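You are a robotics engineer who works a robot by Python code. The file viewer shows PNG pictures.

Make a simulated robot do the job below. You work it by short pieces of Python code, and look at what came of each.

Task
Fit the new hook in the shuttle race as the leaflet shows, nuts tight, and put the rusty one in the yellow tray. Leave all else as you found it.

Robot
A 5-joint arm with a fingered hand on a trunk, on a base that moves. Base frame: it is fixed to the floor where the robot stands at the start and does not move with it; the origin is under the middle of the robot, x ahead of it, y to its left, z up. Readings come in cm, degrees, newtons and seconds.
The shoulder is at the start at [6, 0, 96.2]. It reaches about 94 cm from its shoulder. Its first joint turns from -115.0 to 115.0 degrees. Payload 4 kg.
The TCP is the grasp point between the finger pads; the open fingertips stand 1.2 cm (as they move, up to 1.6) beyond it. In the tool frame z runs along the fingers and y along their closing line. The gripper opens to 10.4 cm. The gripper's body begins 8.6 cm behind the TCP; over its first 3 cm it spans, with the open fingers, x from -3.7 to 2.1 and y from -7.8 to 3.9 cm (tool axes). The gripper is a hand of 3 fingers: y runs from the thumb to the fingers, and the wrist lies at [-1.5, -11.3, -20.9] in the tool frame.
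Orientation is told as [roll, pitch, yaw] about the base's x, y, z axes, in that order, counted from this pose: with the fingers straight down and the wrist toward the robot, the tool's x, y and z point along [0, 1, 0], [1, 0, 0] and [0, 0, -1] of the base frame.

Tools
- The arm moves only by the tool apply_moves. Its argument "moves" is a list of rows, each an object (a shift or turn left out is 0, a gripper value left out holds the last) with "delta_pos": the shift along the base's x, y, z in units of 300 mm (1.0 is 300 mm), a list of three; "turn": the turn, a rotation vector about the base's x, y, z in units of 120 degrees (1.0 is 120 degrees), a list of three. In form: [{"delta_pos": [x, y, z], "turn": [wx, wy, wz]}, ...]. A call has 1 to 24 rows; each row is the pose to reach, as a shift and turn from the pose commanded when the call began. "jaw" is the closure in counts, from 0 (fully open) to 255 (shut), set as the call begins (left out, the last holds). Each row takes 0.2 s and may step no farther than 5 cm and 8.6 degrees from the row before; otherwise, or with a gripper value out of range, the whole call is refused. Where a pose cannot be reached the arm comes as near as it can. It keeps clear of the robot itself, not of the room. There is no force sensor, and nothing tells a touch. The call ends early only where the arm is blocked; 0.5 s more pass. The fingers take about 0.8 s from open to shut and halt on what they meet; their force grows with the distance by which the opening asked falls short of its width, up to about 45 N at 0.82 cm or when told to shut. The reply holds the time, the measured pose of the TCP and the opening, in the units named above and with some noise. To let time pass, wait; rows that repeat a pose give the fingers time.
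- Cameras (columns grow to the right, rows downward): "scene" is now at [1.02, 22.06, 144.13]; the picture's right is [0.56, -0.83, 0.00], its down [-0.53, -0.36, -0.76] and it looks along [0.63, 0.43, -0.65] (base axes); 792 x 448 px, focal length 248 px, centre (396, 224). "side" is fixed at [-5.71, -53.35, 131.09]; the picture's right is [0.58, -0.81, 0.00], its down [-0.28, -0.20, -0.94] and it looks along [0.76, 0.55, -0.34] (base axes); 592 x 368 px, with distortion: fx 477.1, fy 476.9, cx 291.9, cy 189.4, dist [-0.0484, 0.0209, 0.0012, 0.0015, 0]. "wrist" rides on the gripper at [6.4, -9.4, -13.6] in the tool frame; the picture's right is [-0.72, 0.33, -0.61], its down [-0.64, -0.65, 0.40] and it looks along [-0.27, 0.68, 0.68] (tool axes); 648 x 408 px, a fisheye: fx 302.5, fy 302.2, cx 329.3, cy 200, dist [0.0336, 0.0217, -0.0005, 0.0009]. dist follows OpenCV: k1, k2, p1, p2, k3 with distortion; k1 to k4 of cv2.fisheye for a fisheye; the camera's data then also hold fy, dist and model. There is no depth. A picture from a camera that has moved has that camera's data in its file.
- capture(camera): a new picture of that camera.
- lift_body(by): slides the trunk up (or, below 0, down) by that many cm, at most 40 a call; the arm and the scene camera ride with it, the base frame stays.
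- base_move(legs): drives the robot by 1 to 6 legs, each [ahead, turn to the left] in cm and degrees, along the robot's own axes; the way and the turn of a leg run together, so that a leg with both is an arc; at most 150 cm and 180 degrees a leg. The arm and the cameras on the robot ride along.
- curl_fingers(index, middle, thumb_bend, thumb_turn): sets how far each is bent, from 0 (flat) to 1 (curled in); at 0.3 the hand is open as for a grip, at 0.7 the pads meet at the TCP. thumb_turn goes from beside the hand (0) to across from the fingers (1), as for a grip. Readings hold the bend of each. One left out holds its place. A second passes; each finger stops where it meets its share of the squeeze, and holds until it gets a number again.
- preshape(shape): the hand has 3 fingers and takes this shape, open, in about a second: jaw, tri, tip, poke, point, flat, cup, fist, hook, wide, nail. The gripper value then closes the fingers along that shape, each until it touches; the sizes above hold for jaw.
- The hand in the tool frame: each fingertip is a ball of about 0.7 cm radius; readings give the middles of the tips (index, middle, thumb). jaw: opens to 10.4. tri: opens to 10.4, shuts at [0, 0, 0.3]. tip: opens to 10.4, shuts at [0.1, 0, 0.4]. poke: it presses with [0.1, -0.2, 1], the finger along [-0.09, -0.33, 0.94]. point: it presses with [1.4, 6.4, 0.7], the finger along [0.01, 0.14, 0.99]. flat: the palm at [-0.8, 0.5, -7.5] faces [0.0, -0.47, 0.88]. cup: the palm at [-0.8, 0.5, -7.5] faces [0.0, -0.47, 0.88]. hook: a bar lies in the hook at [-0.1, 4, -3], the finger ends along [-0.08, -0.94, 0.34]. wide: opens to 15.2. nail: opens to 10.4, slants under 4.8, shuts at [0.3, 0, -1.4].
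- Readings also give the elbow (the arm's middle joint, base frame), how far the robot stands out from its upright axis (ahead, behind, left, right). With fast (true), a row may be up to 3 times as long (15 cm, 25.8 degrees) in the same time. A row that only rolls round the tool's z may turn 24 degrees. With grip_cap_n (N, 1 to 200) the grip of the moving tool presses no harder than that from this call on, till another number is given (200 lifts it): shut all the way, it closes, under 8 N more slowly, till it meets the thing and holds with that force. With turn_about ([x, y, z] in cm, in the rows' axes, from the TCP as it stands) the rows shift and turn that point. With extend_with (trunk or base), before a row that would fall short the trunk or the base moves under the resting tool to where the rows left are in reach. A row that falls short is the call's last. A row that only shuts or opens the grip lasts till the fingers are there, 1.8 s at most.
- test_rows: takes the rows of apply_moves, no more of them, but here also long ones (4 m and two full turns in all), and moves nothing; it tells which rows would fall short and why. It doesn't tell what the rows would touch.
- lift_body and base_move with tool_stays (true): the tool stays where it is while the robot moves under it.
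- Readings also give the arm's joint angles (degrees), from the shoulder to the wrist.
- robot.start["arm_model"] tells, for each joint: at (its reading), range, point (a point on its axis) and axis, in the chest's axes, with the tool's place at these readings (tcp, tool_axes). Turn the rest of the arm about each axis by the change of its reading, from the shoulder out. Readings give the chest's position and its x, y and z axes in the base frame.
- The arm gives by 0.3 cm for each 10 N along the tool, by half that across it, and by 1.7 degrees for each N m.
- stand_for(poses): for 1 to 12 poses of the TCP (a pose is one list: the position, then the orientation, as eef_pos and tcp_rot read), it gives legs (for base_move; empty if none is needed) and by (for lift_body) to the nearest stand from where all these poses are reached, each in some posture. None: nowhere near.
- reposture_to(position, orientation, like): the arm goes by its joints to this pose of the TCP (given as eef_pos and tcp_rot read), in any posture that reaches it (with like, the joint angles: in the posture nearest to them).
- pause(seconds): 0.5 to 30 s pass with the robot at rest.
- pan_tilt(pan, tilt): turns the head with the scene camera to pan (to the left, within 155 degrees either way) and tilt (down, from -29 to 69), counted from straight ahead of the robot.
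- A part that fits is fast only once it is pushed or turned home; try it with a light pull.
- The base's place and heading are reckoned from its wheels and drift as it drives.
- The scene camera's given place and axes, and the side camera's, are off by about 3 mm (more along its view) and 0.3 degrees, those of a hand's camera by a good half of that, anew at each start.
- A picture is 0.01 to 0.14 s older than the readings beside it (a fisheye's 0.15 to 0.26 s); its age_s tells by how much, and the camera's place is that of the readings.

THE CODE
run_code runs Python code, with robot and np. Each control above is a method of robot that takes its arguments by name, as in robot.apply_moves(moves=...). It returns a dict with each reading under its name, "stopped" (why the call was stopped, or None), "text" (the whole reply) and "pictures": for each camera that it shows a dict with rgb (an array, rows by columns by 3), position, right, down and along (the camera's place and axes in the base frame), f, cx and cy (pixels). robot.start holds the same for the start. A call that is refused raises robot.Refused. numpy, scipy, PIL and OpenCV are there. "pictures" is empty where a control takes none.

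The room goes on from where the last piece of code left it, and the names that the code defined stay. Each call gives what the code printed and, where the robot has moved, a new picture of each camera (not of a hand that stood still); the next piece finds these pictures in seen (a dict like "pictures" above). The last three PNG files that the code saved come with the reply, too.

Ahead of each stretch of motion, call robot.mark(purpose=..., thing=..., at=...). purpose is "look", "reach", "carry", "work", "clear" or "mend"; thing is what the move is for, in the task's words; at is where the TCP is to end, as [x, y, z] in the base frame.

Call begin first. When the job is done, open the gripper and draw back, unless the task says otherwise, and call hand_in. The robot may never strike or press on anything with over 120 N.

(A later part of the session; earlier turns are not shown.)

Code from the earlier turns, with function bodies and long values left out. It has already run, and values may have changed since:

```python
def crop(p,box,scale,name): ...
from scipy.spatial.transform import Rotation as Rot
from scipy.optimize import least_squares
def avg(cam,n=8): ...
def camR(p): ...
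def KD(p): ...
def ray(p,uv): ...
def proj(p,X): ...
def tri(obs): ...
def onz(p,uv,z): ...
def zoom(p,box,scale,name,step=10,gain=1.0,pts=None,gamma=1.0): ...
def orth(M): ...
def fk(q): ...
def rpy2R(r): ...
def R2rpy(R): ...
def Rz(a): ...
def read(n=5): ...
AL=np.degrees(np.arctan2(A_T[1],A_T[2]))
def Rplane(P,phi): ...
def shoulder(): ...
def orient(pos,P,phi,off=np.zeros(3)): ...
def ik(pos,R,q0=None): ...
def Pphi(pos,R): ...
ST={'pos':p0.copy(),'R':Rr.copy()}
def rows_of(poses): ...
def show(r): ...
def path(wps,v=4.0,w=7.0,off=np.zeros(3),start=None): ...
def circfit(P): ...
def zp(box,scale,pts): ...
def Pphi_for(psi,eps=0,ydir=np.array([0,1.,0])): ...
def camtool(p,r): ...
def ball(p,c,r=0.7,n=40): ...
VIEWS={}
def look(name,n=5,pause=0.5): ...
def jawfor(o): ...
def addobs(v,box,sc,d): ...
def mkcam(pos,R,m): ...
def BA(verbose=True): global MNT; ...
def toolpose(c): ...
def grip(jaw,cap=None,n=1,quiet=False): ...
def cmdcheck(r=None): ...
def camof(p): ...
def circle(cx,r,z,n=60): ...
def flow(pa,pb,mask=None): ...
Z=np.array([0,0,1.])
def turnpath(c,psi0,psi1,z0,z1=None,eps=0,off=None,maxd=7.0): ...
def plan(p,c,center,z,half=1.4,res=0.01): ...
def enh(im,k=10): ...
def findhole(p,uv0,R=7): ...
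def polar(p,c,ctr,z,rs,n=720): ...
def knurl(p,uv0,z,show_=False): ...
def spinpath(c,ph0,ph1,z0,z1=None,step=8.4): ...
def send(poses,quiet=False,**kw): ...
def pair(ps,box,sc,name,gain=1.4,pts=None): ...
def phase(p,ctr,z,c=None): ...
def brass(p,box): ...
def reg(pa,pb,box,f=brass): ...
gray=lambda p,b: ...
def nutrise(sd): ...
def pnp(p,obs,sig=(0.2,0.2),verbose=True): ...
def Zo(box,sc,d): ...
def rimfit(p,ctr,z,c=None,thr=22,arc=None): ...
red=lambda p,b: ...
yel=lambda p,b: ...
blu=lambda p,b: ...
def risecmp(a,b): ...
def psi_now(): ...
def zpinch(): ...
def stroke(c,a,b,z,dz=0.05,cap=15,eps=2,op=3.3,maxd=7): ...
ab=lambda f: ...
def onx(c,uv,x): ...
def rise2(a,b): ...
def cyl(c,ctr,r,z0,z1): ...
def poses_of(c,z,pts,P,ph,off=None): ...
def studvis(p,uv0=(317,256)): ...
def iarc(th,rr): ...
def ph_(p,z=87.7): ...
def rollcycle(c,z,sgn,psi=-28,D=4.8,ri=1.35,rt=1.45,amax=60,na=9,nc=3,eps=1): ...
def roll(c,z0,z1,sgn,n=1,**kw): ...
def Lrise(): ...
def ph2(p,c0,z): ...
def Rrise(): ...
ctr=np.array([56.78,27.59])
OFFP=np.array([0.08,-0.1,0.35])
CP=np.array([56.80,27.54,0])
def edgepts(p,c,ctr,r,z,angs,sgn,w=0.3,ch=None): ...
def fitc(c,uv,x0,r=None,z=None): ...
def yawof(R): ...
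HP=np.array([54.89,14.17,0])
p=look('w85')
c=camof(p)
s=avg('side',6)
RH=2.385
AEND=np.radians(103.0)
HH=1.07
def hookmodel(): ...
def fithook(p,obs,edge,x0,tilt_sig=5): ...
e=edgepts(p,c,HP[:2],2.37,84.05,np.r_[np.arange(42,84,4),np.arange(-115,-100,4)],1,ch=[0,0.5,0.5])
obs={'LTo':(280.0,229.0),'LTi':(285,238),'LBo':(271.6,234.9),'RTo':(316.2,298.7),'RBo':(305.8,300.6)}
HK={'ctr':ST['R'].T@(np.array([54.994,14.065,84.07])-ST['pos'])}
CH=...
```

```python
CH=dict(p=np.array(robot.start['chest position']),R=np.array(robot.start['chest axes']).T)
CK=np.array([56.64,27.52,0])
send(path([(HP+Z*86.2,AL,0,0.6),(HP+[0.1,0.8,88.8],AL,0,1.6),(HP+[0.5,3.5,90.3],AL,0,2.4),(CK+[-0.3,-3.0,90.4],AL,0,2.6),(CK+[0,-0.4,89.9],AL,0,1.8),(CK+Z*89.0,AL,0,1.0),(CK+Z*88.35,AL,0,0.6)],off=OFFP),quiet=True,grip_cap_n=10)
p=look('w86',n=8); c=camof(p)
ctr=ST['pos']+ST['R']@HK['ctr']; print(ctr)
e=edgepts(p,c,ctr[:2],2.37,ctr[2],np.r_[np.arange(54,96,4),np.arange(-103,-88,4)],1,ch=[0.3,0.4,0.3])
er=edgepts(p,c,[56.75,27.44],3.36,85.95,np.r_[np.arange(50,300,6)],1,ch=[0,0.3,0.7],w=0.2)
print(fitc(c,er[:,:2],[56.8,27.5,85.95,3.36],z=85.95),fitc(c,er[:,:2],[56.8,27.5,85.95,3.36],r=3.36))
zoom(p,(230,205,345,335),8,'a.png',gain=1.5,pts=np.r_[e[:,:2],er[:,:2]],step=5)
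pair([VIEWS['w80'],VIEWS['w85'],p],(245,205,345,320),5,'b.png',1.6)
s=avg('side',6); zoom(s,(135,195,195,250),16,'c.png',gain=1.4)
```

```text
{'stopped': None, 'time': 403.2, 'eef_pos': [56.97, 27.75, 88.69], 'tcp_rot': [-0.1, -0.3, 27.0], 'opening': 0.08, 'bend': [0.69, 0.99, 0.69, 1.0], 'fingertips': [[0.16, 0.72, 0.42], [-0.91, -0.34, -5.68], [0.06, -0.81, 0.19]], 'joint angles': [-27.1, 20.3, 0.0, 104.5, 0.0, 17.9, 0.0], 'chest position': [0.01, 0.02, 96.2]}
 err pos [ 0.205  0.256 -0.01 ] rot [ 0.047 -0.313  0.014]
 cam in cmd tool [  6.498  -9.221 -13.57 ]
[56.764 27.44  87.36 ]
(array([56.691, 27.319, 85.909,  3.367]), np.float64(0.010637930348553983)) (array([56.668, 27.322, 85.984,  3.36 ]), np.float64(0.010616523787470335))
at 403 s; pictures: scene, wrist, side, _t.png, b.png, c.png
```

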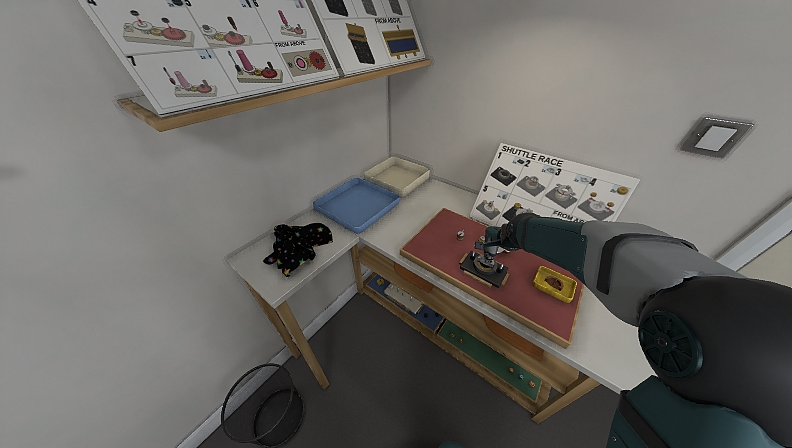

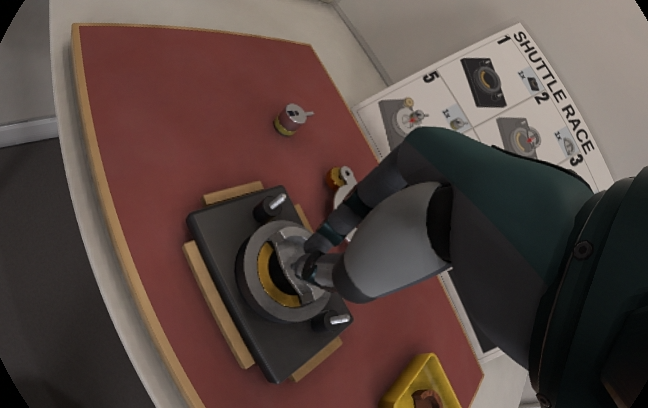

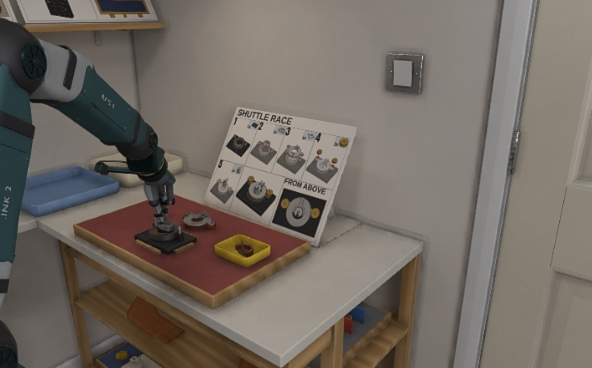

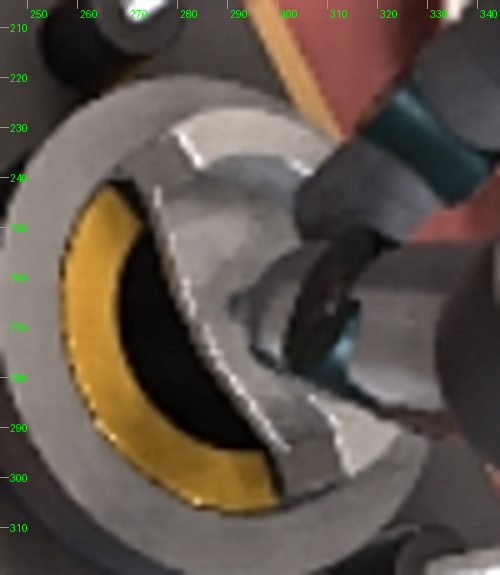

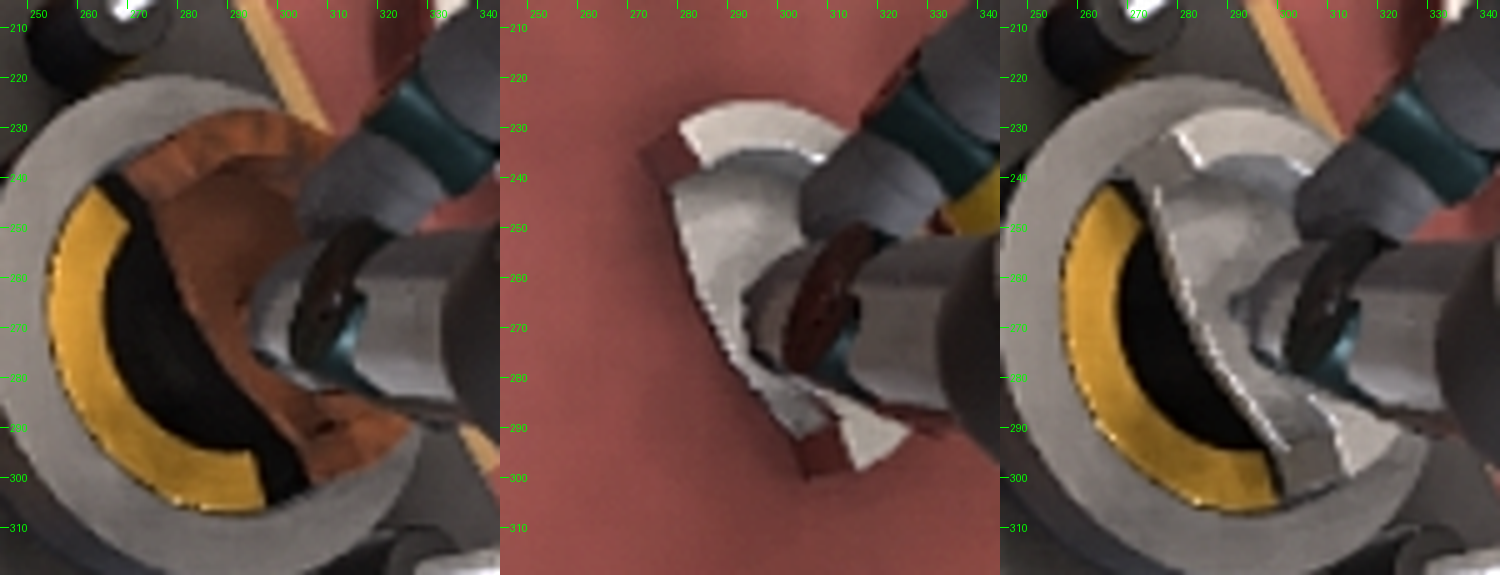

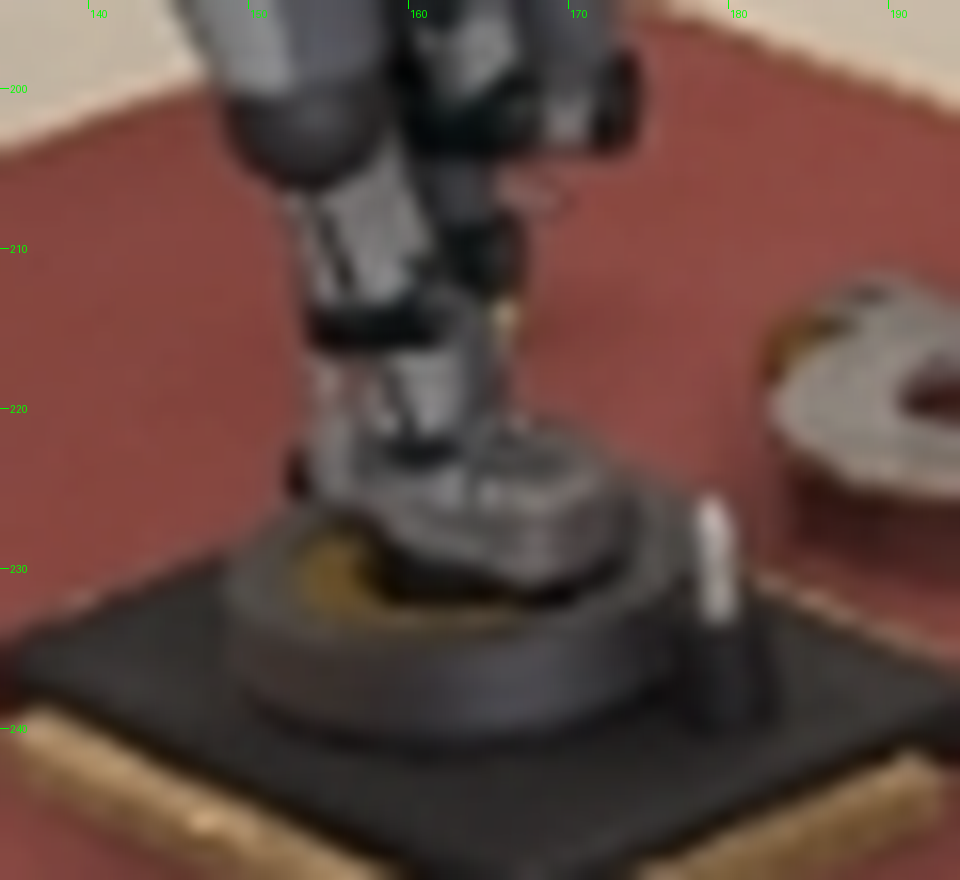

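```python
zoom(p,(255,215,335,315),11,'a.png',gain=1.7,step=5)
```

```text
at 403 s; pictures: a.png
```

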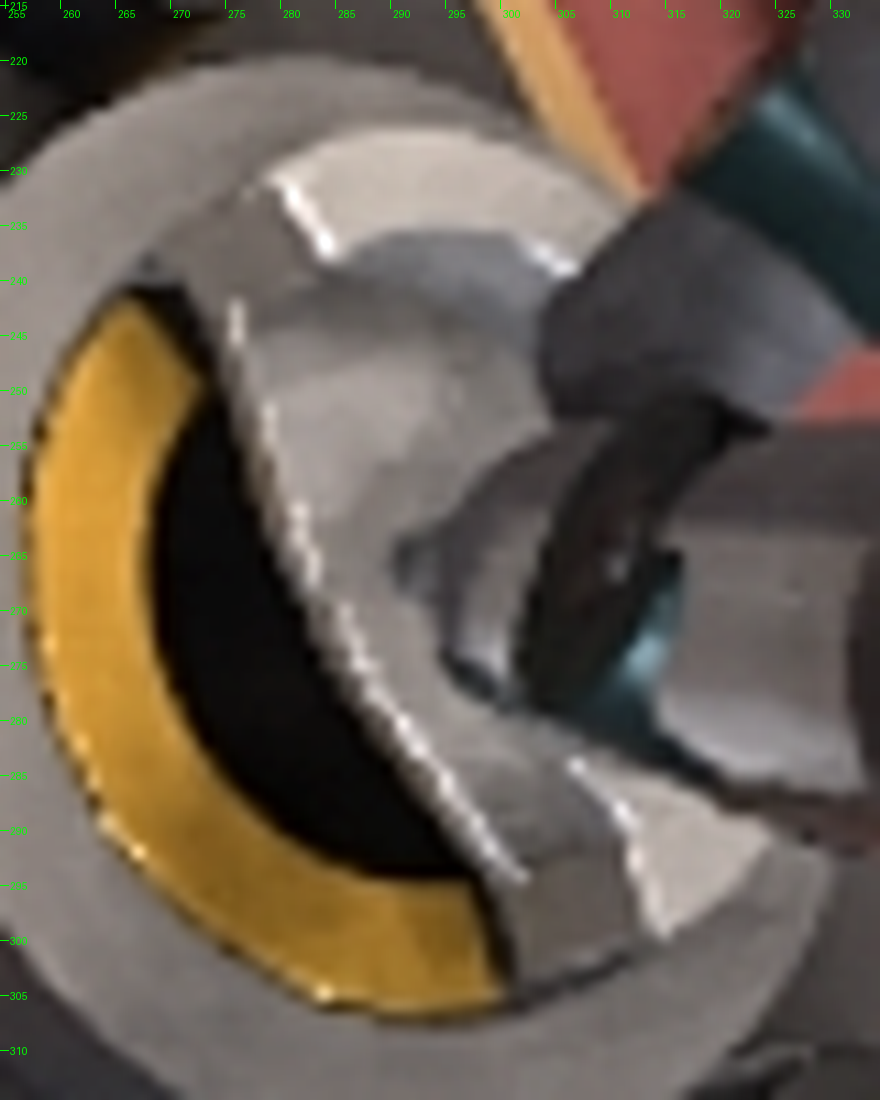

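```python
e=edgepts(p,c,ctr[:2]+[-0.1,0],2.37,ctr[2],np.r_[np.arange(50,96,4),np.arange(-101,-86,4)],1,ch=[0.3,0.4,0.3],w=0.2)
obs={'LTo':(278.6,230.8),'LTi':(284,238.7),'LBo':(269.2,237.0),'RTo':(314.6,299.8),'RBo':(302.3,303.3)}
x,sd,rms=fithook(p,obs,e[:,:2],np.r_[ctr,0,0,-3],5); print(x,sd,rms)
Rh=Rot.from_euler('xyz',x[3:],degrees=True).as_matrix(); M=hookmodel()
print('bottom centre',x[:3]+Rh@[0,0,-HH],'pin at pinch',x[:3]+Rh@[0,0,1.0],{k:x[:3]+Rh@np.array(v) for k,v in M.items()}, 'back bottom',x[:3]+Rh@[RH,0,-HH])
for u in [(266.2,242.0),(272.8,249.5),(300.3,304.8),(297,294.5)]: 
    q=onz(c,u,85.9); print(q,np.degrees(np.arctan2(q[1]-27.32,q[0]-56.7)),np.hypot(q[1]-27.32,q[0]-56.7))
zoom(p,(255,215,335,315),11,'a.png',gain=1.7,step=5,pts=np.r_[e[:,:2],proj(c,np.array(list(M.values()))@Rh.T+x[:3])])
```

```text
[56.661 27.443 87.237 -0.436  6.574 -3.662] [0.043 0.013 0.053 1.345 1.709 1.32 ] 0.5641343798807364
bottom centre [56.538 27.443 86.174] pin at pinch [56.775 27.443 88.23 ] {'LTo': array([56.275, 29.796, 87.281]), 'LTi': array([56.373, 29.199, 87.269]), 'LBo': array([56.152, 29.796, 86.218]), 'RTo': array([55.982, 25.158, 87.316]), 'RBo': array([55.859, 25.157, 86.253])} back bottom [58.902 27.291 85.901]
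[56.002 29.605 85.9  ] 106.98115815767089 2.3894269811012947
[56.165 28.991 85.9  ] 107.76400400823184 1.7548563204318763
[55.88  25.085 85.9  ] -110.14894543709792 2.3805562515120156
[56.062 25.749 85.9  ] -112.1021301147748 1.6958359301877266
at 403 s; pictures: a.png
```

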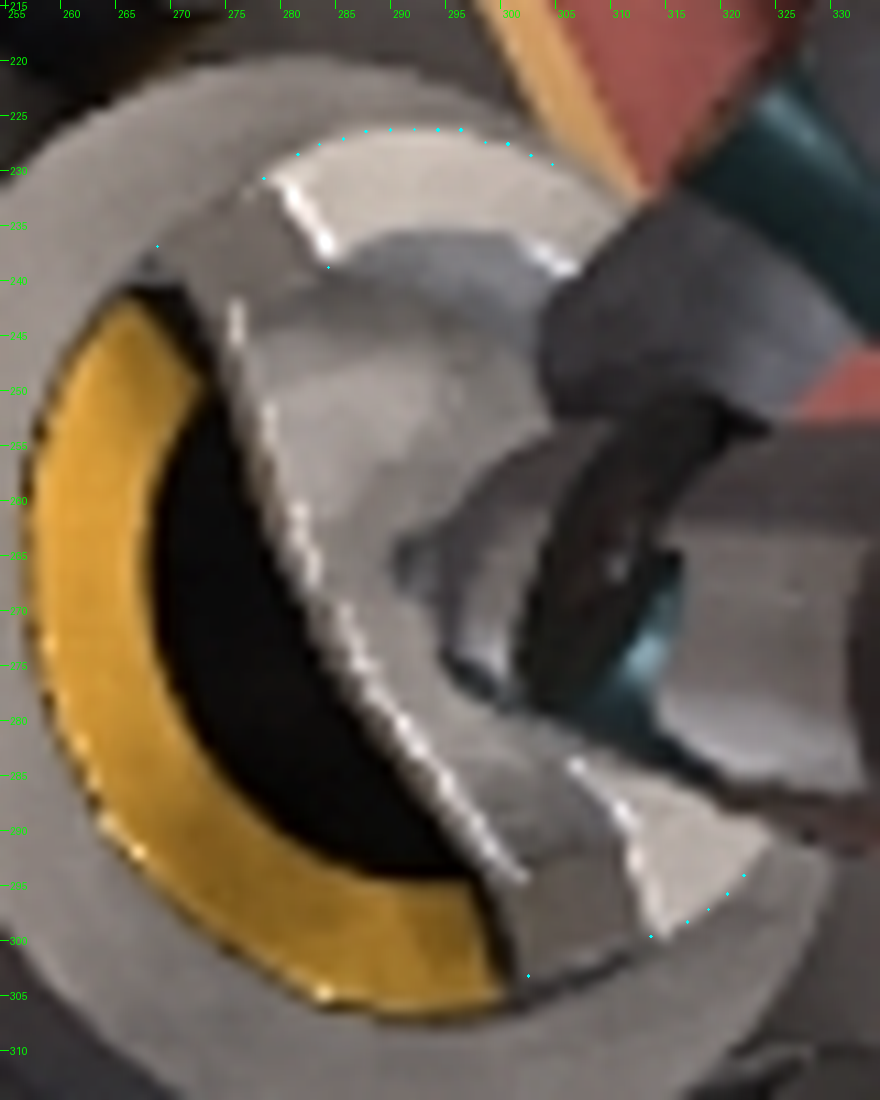

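```python
OFFH=ST['R'].T@(x[:3]+Rh@[0,0,-HH]-ST['pos']); RHt=ST['R'].T@Rh
for P_,ph_ in [(AL+4.5,-2.5),(AL+5,-2.5),(AL+5,-3)]:
    R_=orient(np.array([56.69,27.35,86.15]),P_,ph_,OFFH)[0]; print(P_,ph_,Rot.from_matrix(R_@RHt).as_euler('xyz',degrees=True))
PK,phK=AL+4.6,-2.3
BK=np.array([56.69,27.36,0])
send(path([(BK+Z*86.12,PK,phK)],off=OFFH,w=3),quiet=True)
p=look('w87',n=8); c=camof(p)
Rh=ST['R']@RHt; ctr=BK+Z*86.12+Rh@[0,0,HH]
er=edgepts(p,c,[56.7,27.35],3.36,85.95,np.r_[np.arange(60,300,6)],1,ch=[0,0.3,0.7],w=0.25)
print(fitc(c,er[:,:2],[56.8,27.5,85.95,3.36],z=85.95),fitc(c,er[:,:2],[56.8,27.5,85.95,3.36],r=3.36))
zoom(p,(255,215,335,315),11,'a.png',gain=1.7,step=5,pts=np.r_[proj(c,np.array(list(M.values()))@Rh.T+ctr)])
s=avg('side',6); zoom(s,(135,195,195,250),16,'c.png',gain=1.4)
```

```text
41.49914745347289 -2.5 [ 0.417  1.881 -1.584]
41.99914745347289 -2.5 [ 0.656  1.442 -1.577]
41.99914745347289 -3 [ 0.362  1.283 -1.167]
{'stopped': None, 'time': 404.4, 'eef_pos': [56.78, 27.58, 88.77], 'tcp_rot': [-1.6, -4.4, 28.8], 'opening': 0.08, 'bend': [0.69, 0.99, 0.69, 1.0], 'fingertips': [[0.16, 0.72, 0.42], [-0.91, -0.34, -5.68], [0.06, -0.81, 0.19]], 'joint angles': [-27.1, 18.6, 0.0, 108.6, 0.0, 11.4, -2.2], 'chest position': [0.01, 0.02, 96.2]}
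 err pos [0.074 0.2   0.113] rot [-0.144  0.121 -0.102]
 cam in cmd tool [  6.473  -9.23  -13.61 ]
(array([56.704, 27.388, 85.95 ,  3.35 ]), np.float64(0.01317866327558645)) (array([56.74 , 27.386, 85.906,  3.36 ]), np.float64(0.013214839742447295))
at 404 s; pictures: scene, wrist, side, a.png, c.png
```

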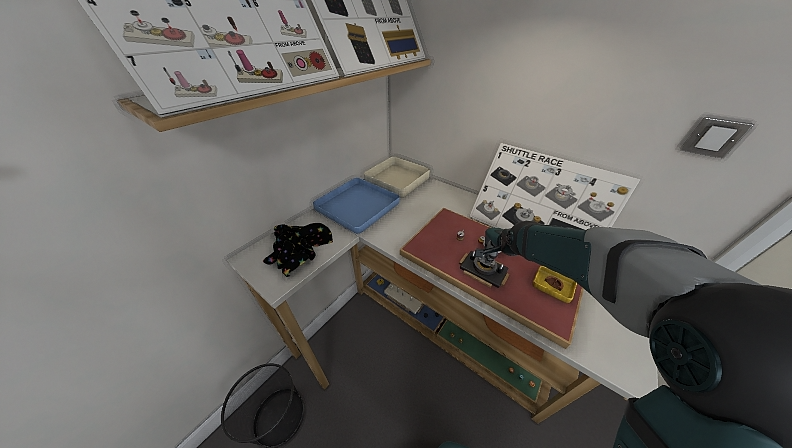

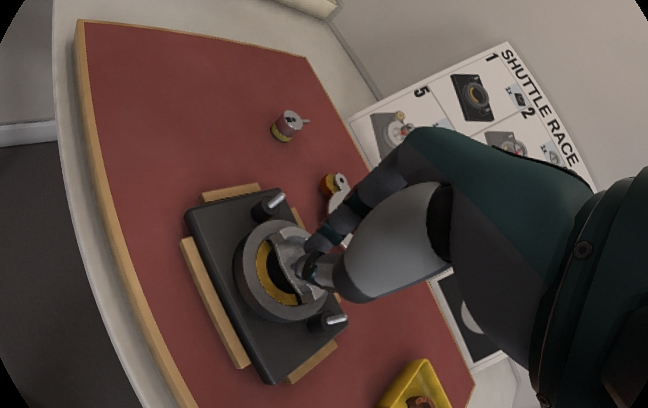

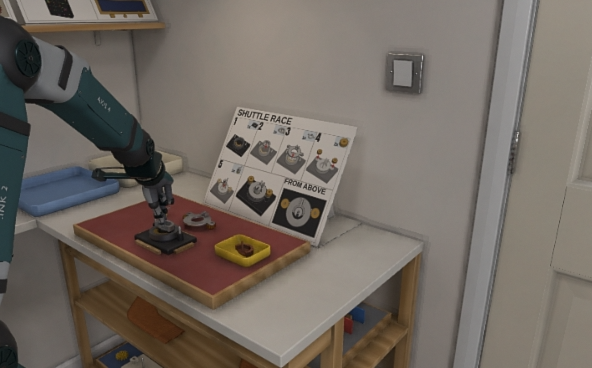

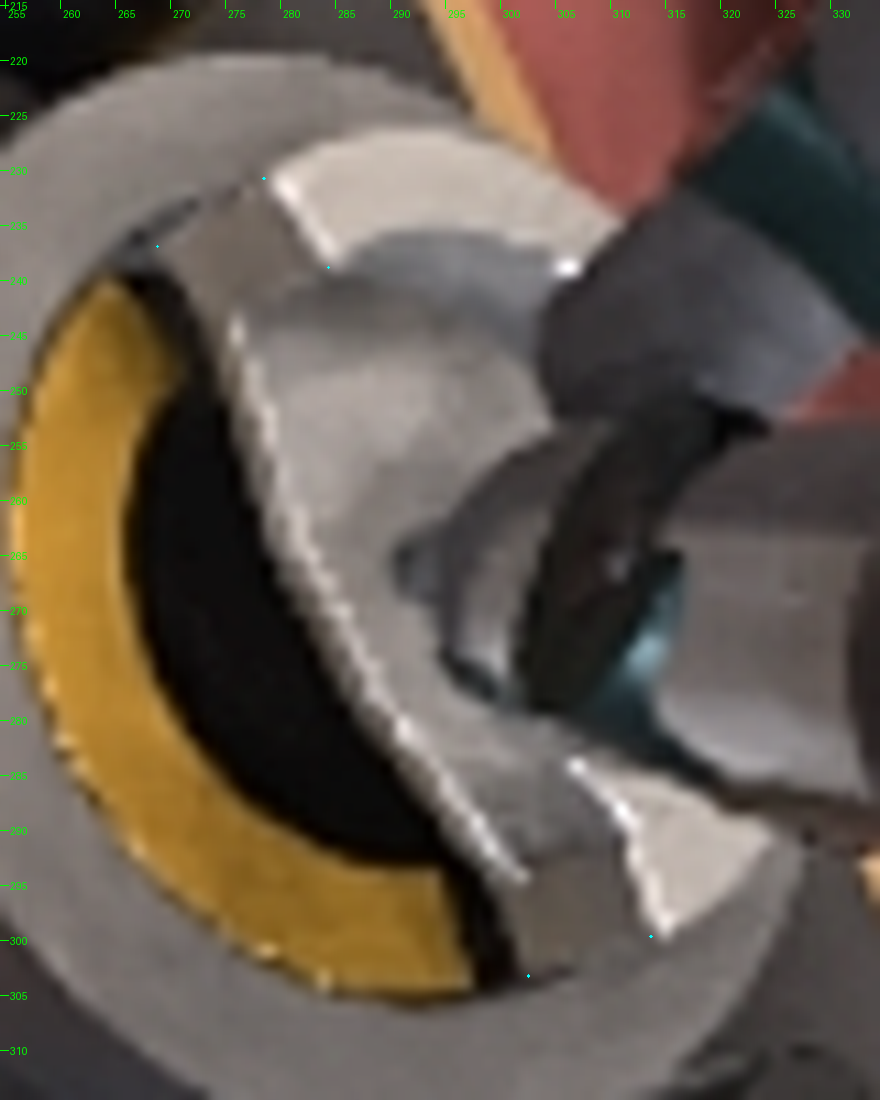

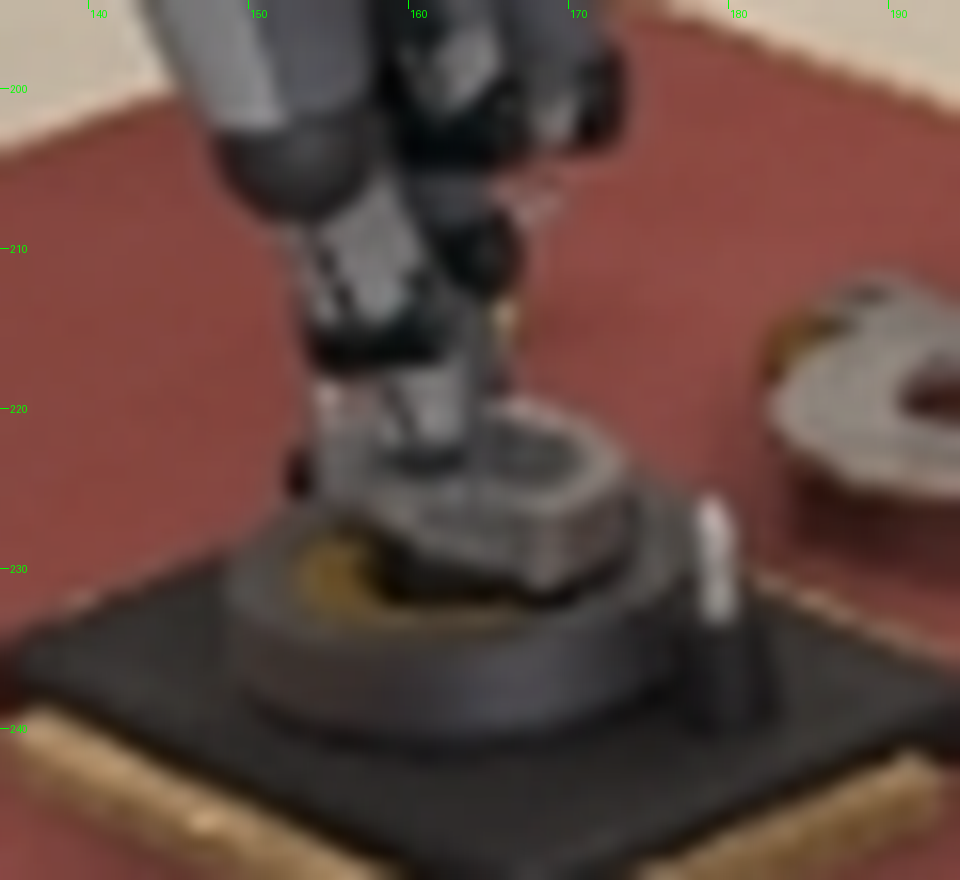

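```python
BK=np.array([56.71,27.39,0])
r=send(path([(BK+Z*85.5,PK,phK,0.16)],off=OFFH),quiet=True); er_=np.array(r['eef_pos'])-ST['pos']; print(er_)
if er_[2]<0.25:
    r=send(path([(BK+Z*84.8,PK,phK,0.2)],off=OFFH),quiet=True); print(np.array(r['eef_pos'])-ST['pos'])
p=look('w88',n=8); c=camof(p)
pair([VIEWS['w79'],p],(245,205,345,320),6,'a.png',1.7)
s=avg('side',6); zoom(s,(135,195,195,250),16,'c.png',gain=1.4)
```

```text
[0.054 0.17  0.043]
[0.034 0.33  0.083]
{'stopped': None, 'time': 407.4, 'eef_pos': [56.76, 27.73, 87.43], 'tcp_rot': [-1.5, -4.5, 28.9], 'opening': 0.01, 'bend': [0.71, 0.97, 0.71, 1.0], 'fingertips': [[0.21, 0.28, 0.25], [-0.88, -0.36, -5.44], [0.05, -0.6, 0.17]], 'joint angles': [-27.2, 19.9, 0.0, 109.1, 0.0, 9.7, -2.1], 'chest position': [-0.04, 0.04, 96.2]}
 err pos [0.034 0.32  0.093] rot [-0.009  0.081 -0.011]
 cam in cmd tool [  6.562  -9.031 -13.627]
at 407 s; pictures: scene, wrist, side, _t.png, a.png, c.png
```

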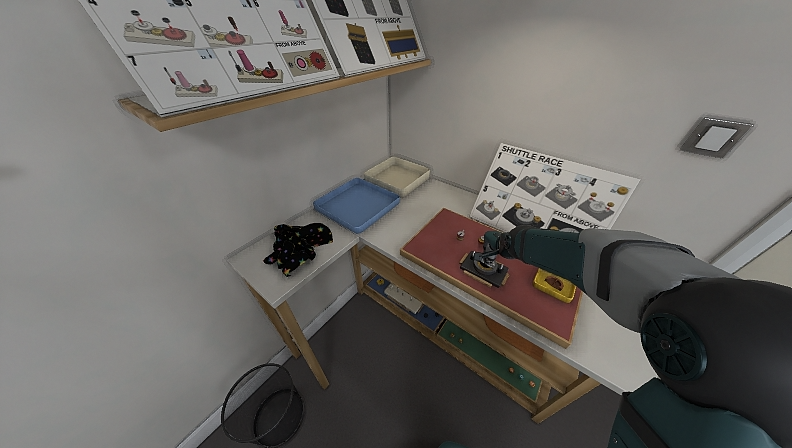

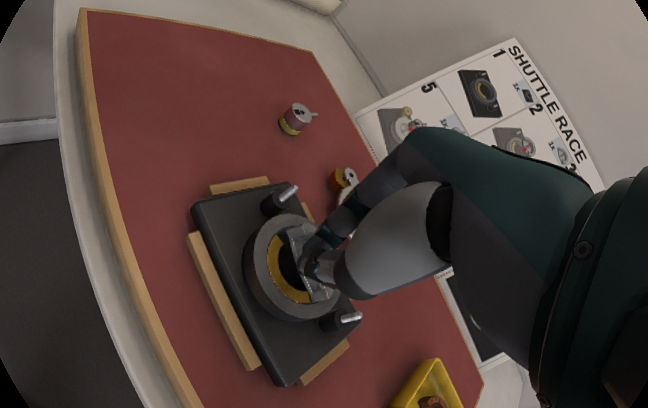

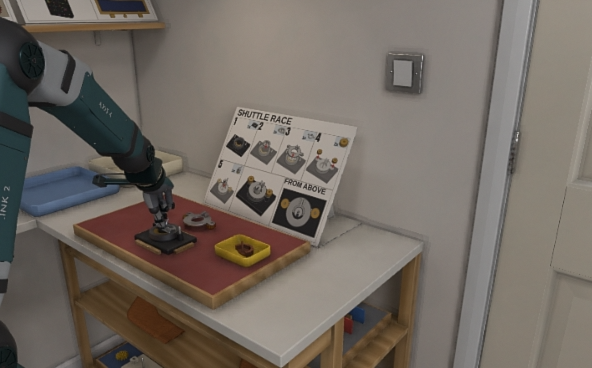

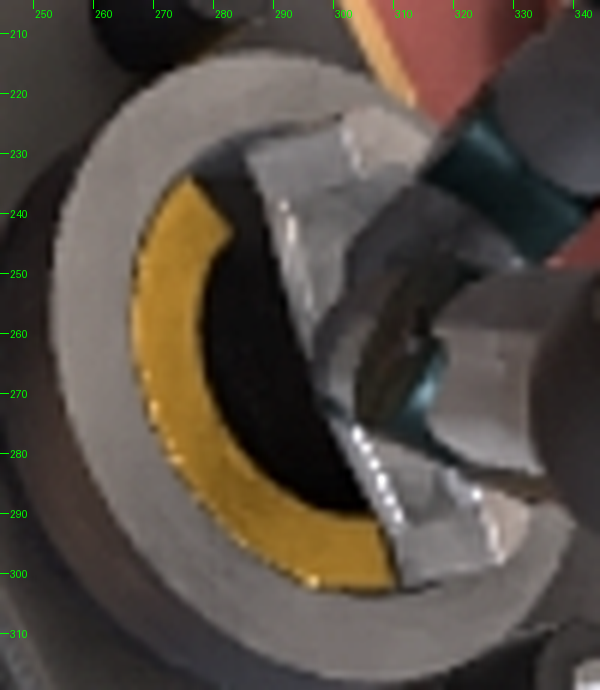

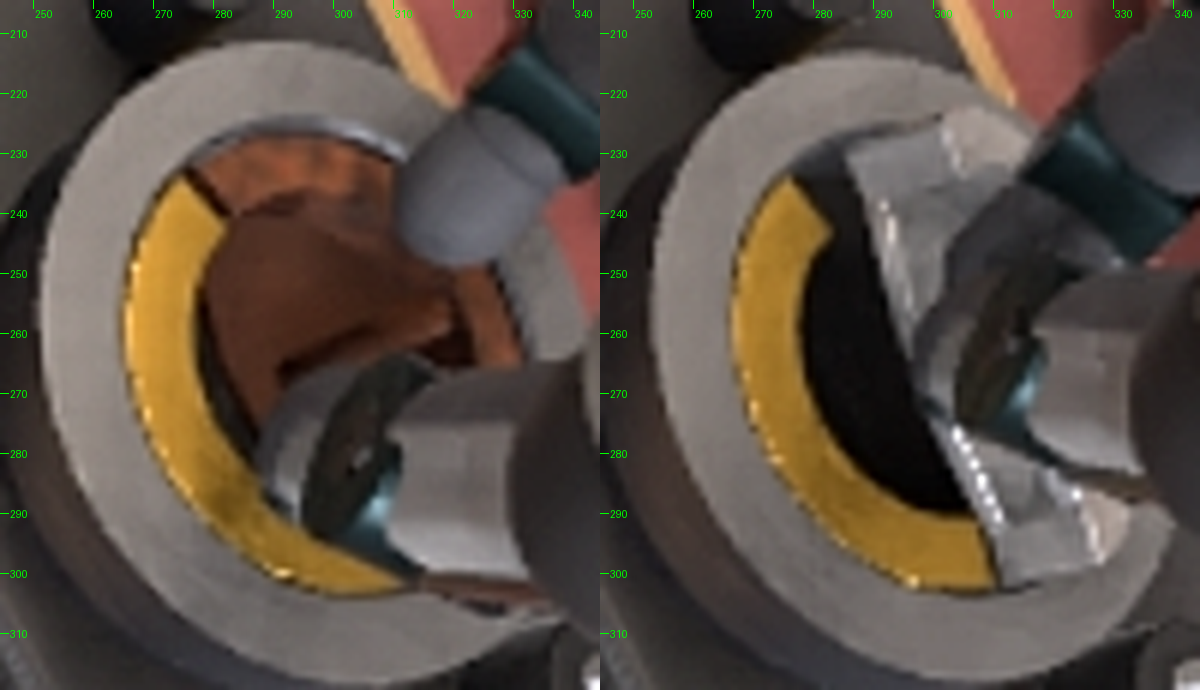

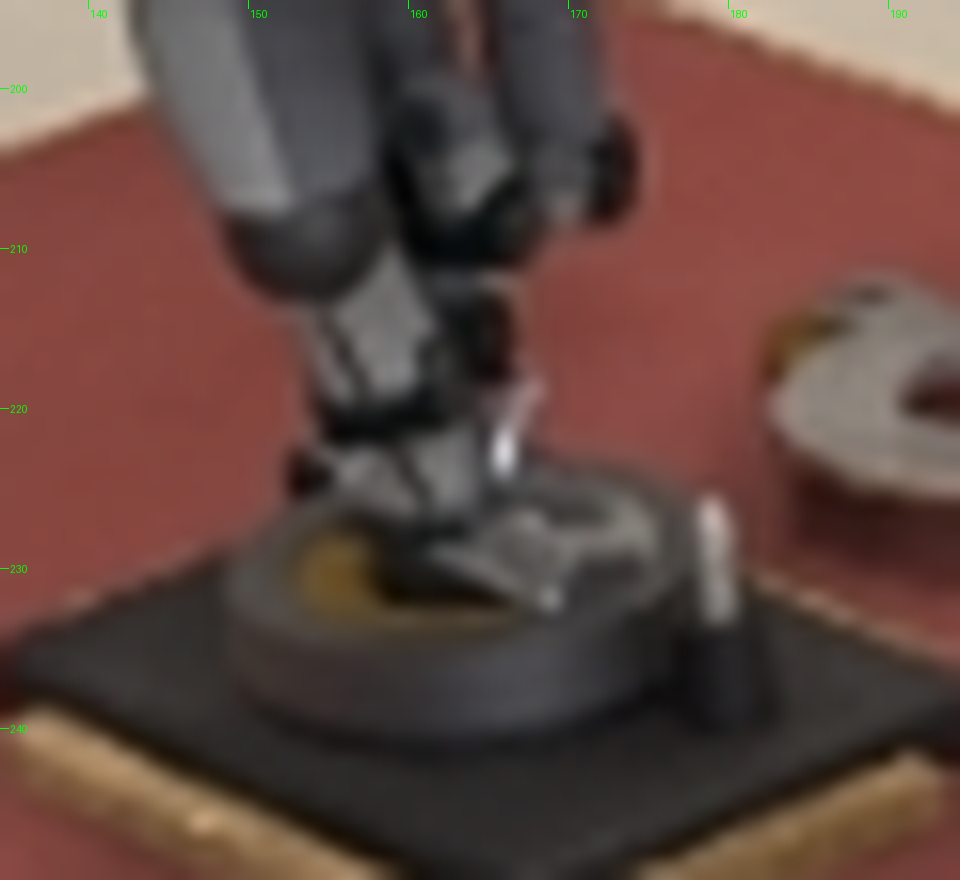

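```python
er=edgepts(p,c,[56.7,27.35],3.36,85.95,np.r_[np.arange(60,290,6)],1,ch=[0,0.3,0.7],w=0.25)
print(fitc(c,er[:,:2],[56.8,27.5,85.95,3.36],z=85.95),fitc(c,er[:,:2],[56.8,27.5,85.95,3.36],r=3.36))
obs={'LTo':(301.3,223.3),'LTi':(304.3,233.3),'LBo':(285.3,229.2),'RTo':(328.3,298.6),'RBo':(311.6,302.2)}
x2,sd,rms=fithook(p,obs,[],np.r_[57,27.4,86.5,0,20,-3],60); print(x2,sd,rms)
Rh2=Rot.from_euler('xyz',x2[3:],degrees=True).as_matrix()
print({k:x2[:3]+Rh2@np.array(v) for k,v in M.items()},'back bottom',x2[:3]+Rh2@[RH,0,-HH],'back top',x2[:3]+Rh2@[RH,0,0],'pin top',x2[:3]+Rh2@[0,0,1.73])
tips=np.array(p['r']['fingertips']); W=(ST['R']@tips.T).T+ST['pos']; print(W)
zoom(p,(260,210,350,315),10,'a.png',gain=1.7,step=5,pts=np.r_[proj(c,np.array(list(M.values()))@Rh2.T+x2[:3])])
s=avg('side',12); zoom(s,(145,208,185,242),26,'b.png',gain=1.6,step=5)
sc=avg('scene',12); zoom(sc,(465,240,510,280),22,'c.png',gain=1.6,step=5)
```

```text
(array([56.645, 27.309, 86.002,  3.335]), np.float64(0.017916007469500034)) (array([56.735, 27.304, 85.849,  3.36 ]), np.float64(0.01804276141584484))
[56.994 27.097 86.947 10.56  22.694  0.913] [0.134 0.019 0.155 2.971 3.931 3.847] 0.696763086595073
{'LTo': array([56.627, 29.376, 87.547]), 'LTi': array([56.72 , 28.798, 87.395]), 'LBo': array([56.218, 29.565, 86.577]), 'RTo': array([56.371, 24.802, 86.762]), 'RBo': array([55.962, 24.992, 85.791])} back bottom [58.785 27.322 85.057] back top [59.194 27.132 86.027] pin top [57.655 26.79  88.516]
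[[56.89  27.733 87.104]
 [56.386 26.383 92.752]
 [56.193 27.168 87.118]]
at 407 s; pictures: a.png, b.png, c.png
```

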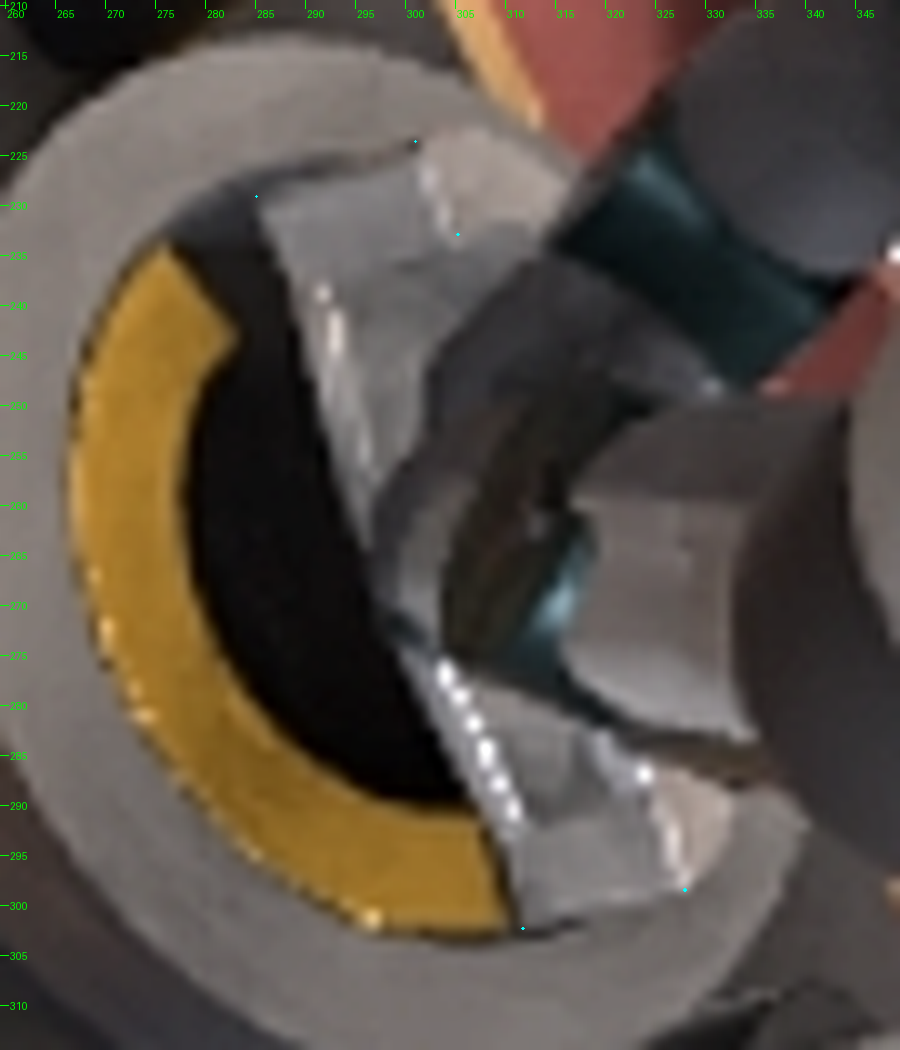

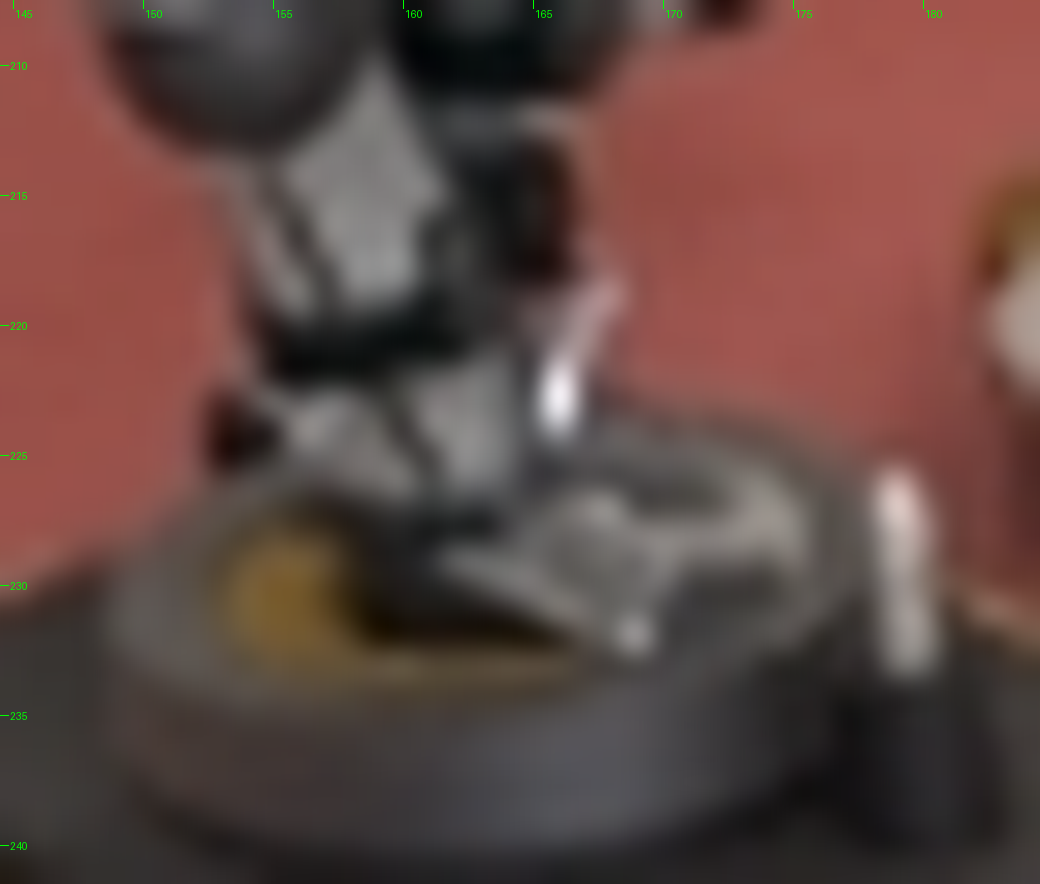

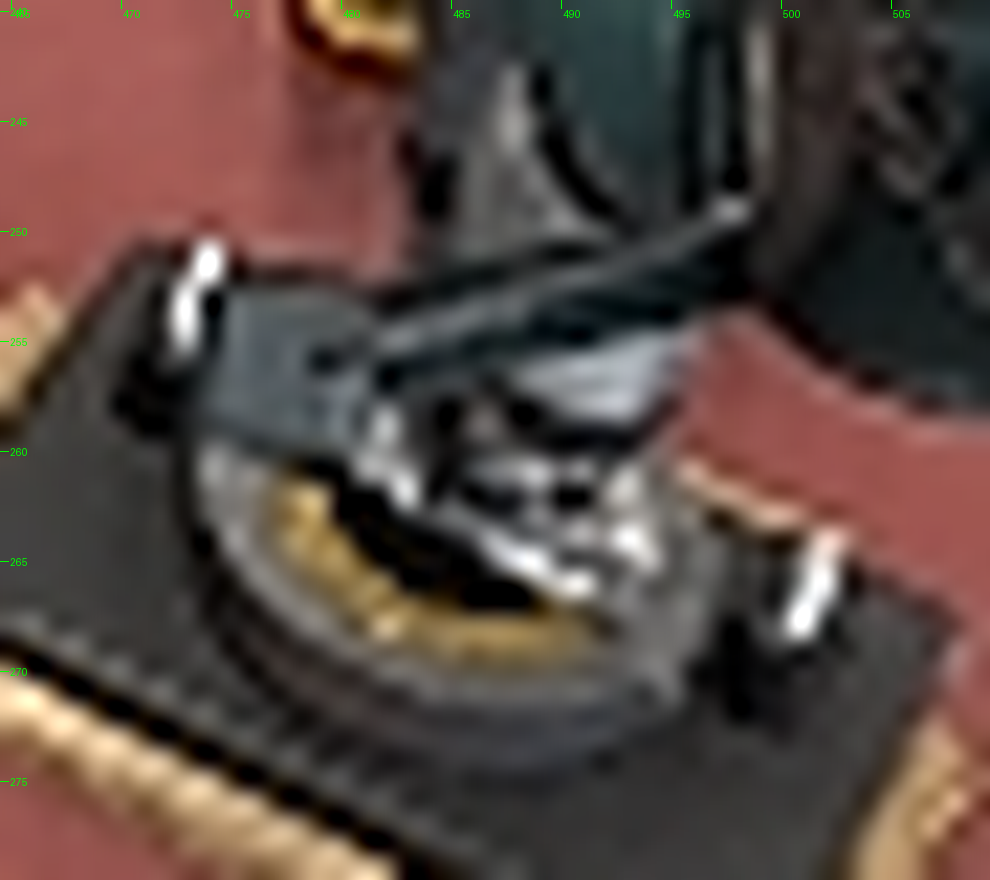

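```python
robot.mark(purpose='mend',thing='new hook',at=[56.9,27.6,89.0])
cur=ST['pos']+ST['R']@OFFP; print(cur)
send(path([(cur+[0,0.05,0.9],PK,phK,0.45)],off=OFFP),quiet=True)
send(path([(np.r_[56.75,27.5,88.7],AL+2,0,0.5)],off=OFFP),quiet=True,jaw=jawfor(2.0))
p=look('w89',n=8); c=camof(p)
zoom(p,(240,205,345,325),9,'a.png',gain=1.7,step=5)
s=avg('side',12); zoom(s,(145,208,185,242),26,'b.png',gain=1.6,step=5)
```

```text
[56.629 27.438 86.978]
{'stopped': None, 'time': 409.8, 'eef_pos': [56.92, 27.57, 89.06], 'tcp_rot': [0.0, -2.0, 26.9], 'opening': 2.13, 'bend': [0.62, 0.93, 0.62, 1.0], 'fingertips': [[-0.03, 1.62, 0.38], [-0.93, -0.41, -4.76], [0.03, -1.82, 0.32]], 'joint angles': [-27.0, 19.2, 0.0, 105.9, 0.0, 15.9, 0.1], 'chest position': [0.0, 0.01, 96.2]}
 err pos [0.056 0.102 0.007] rot [-0.    -0.    -0.019]
 cam in cmd tool [  6.517  -9.246 -13.658]
at 410 s; pictures: scene, wrist, side, a.png, b.png
```

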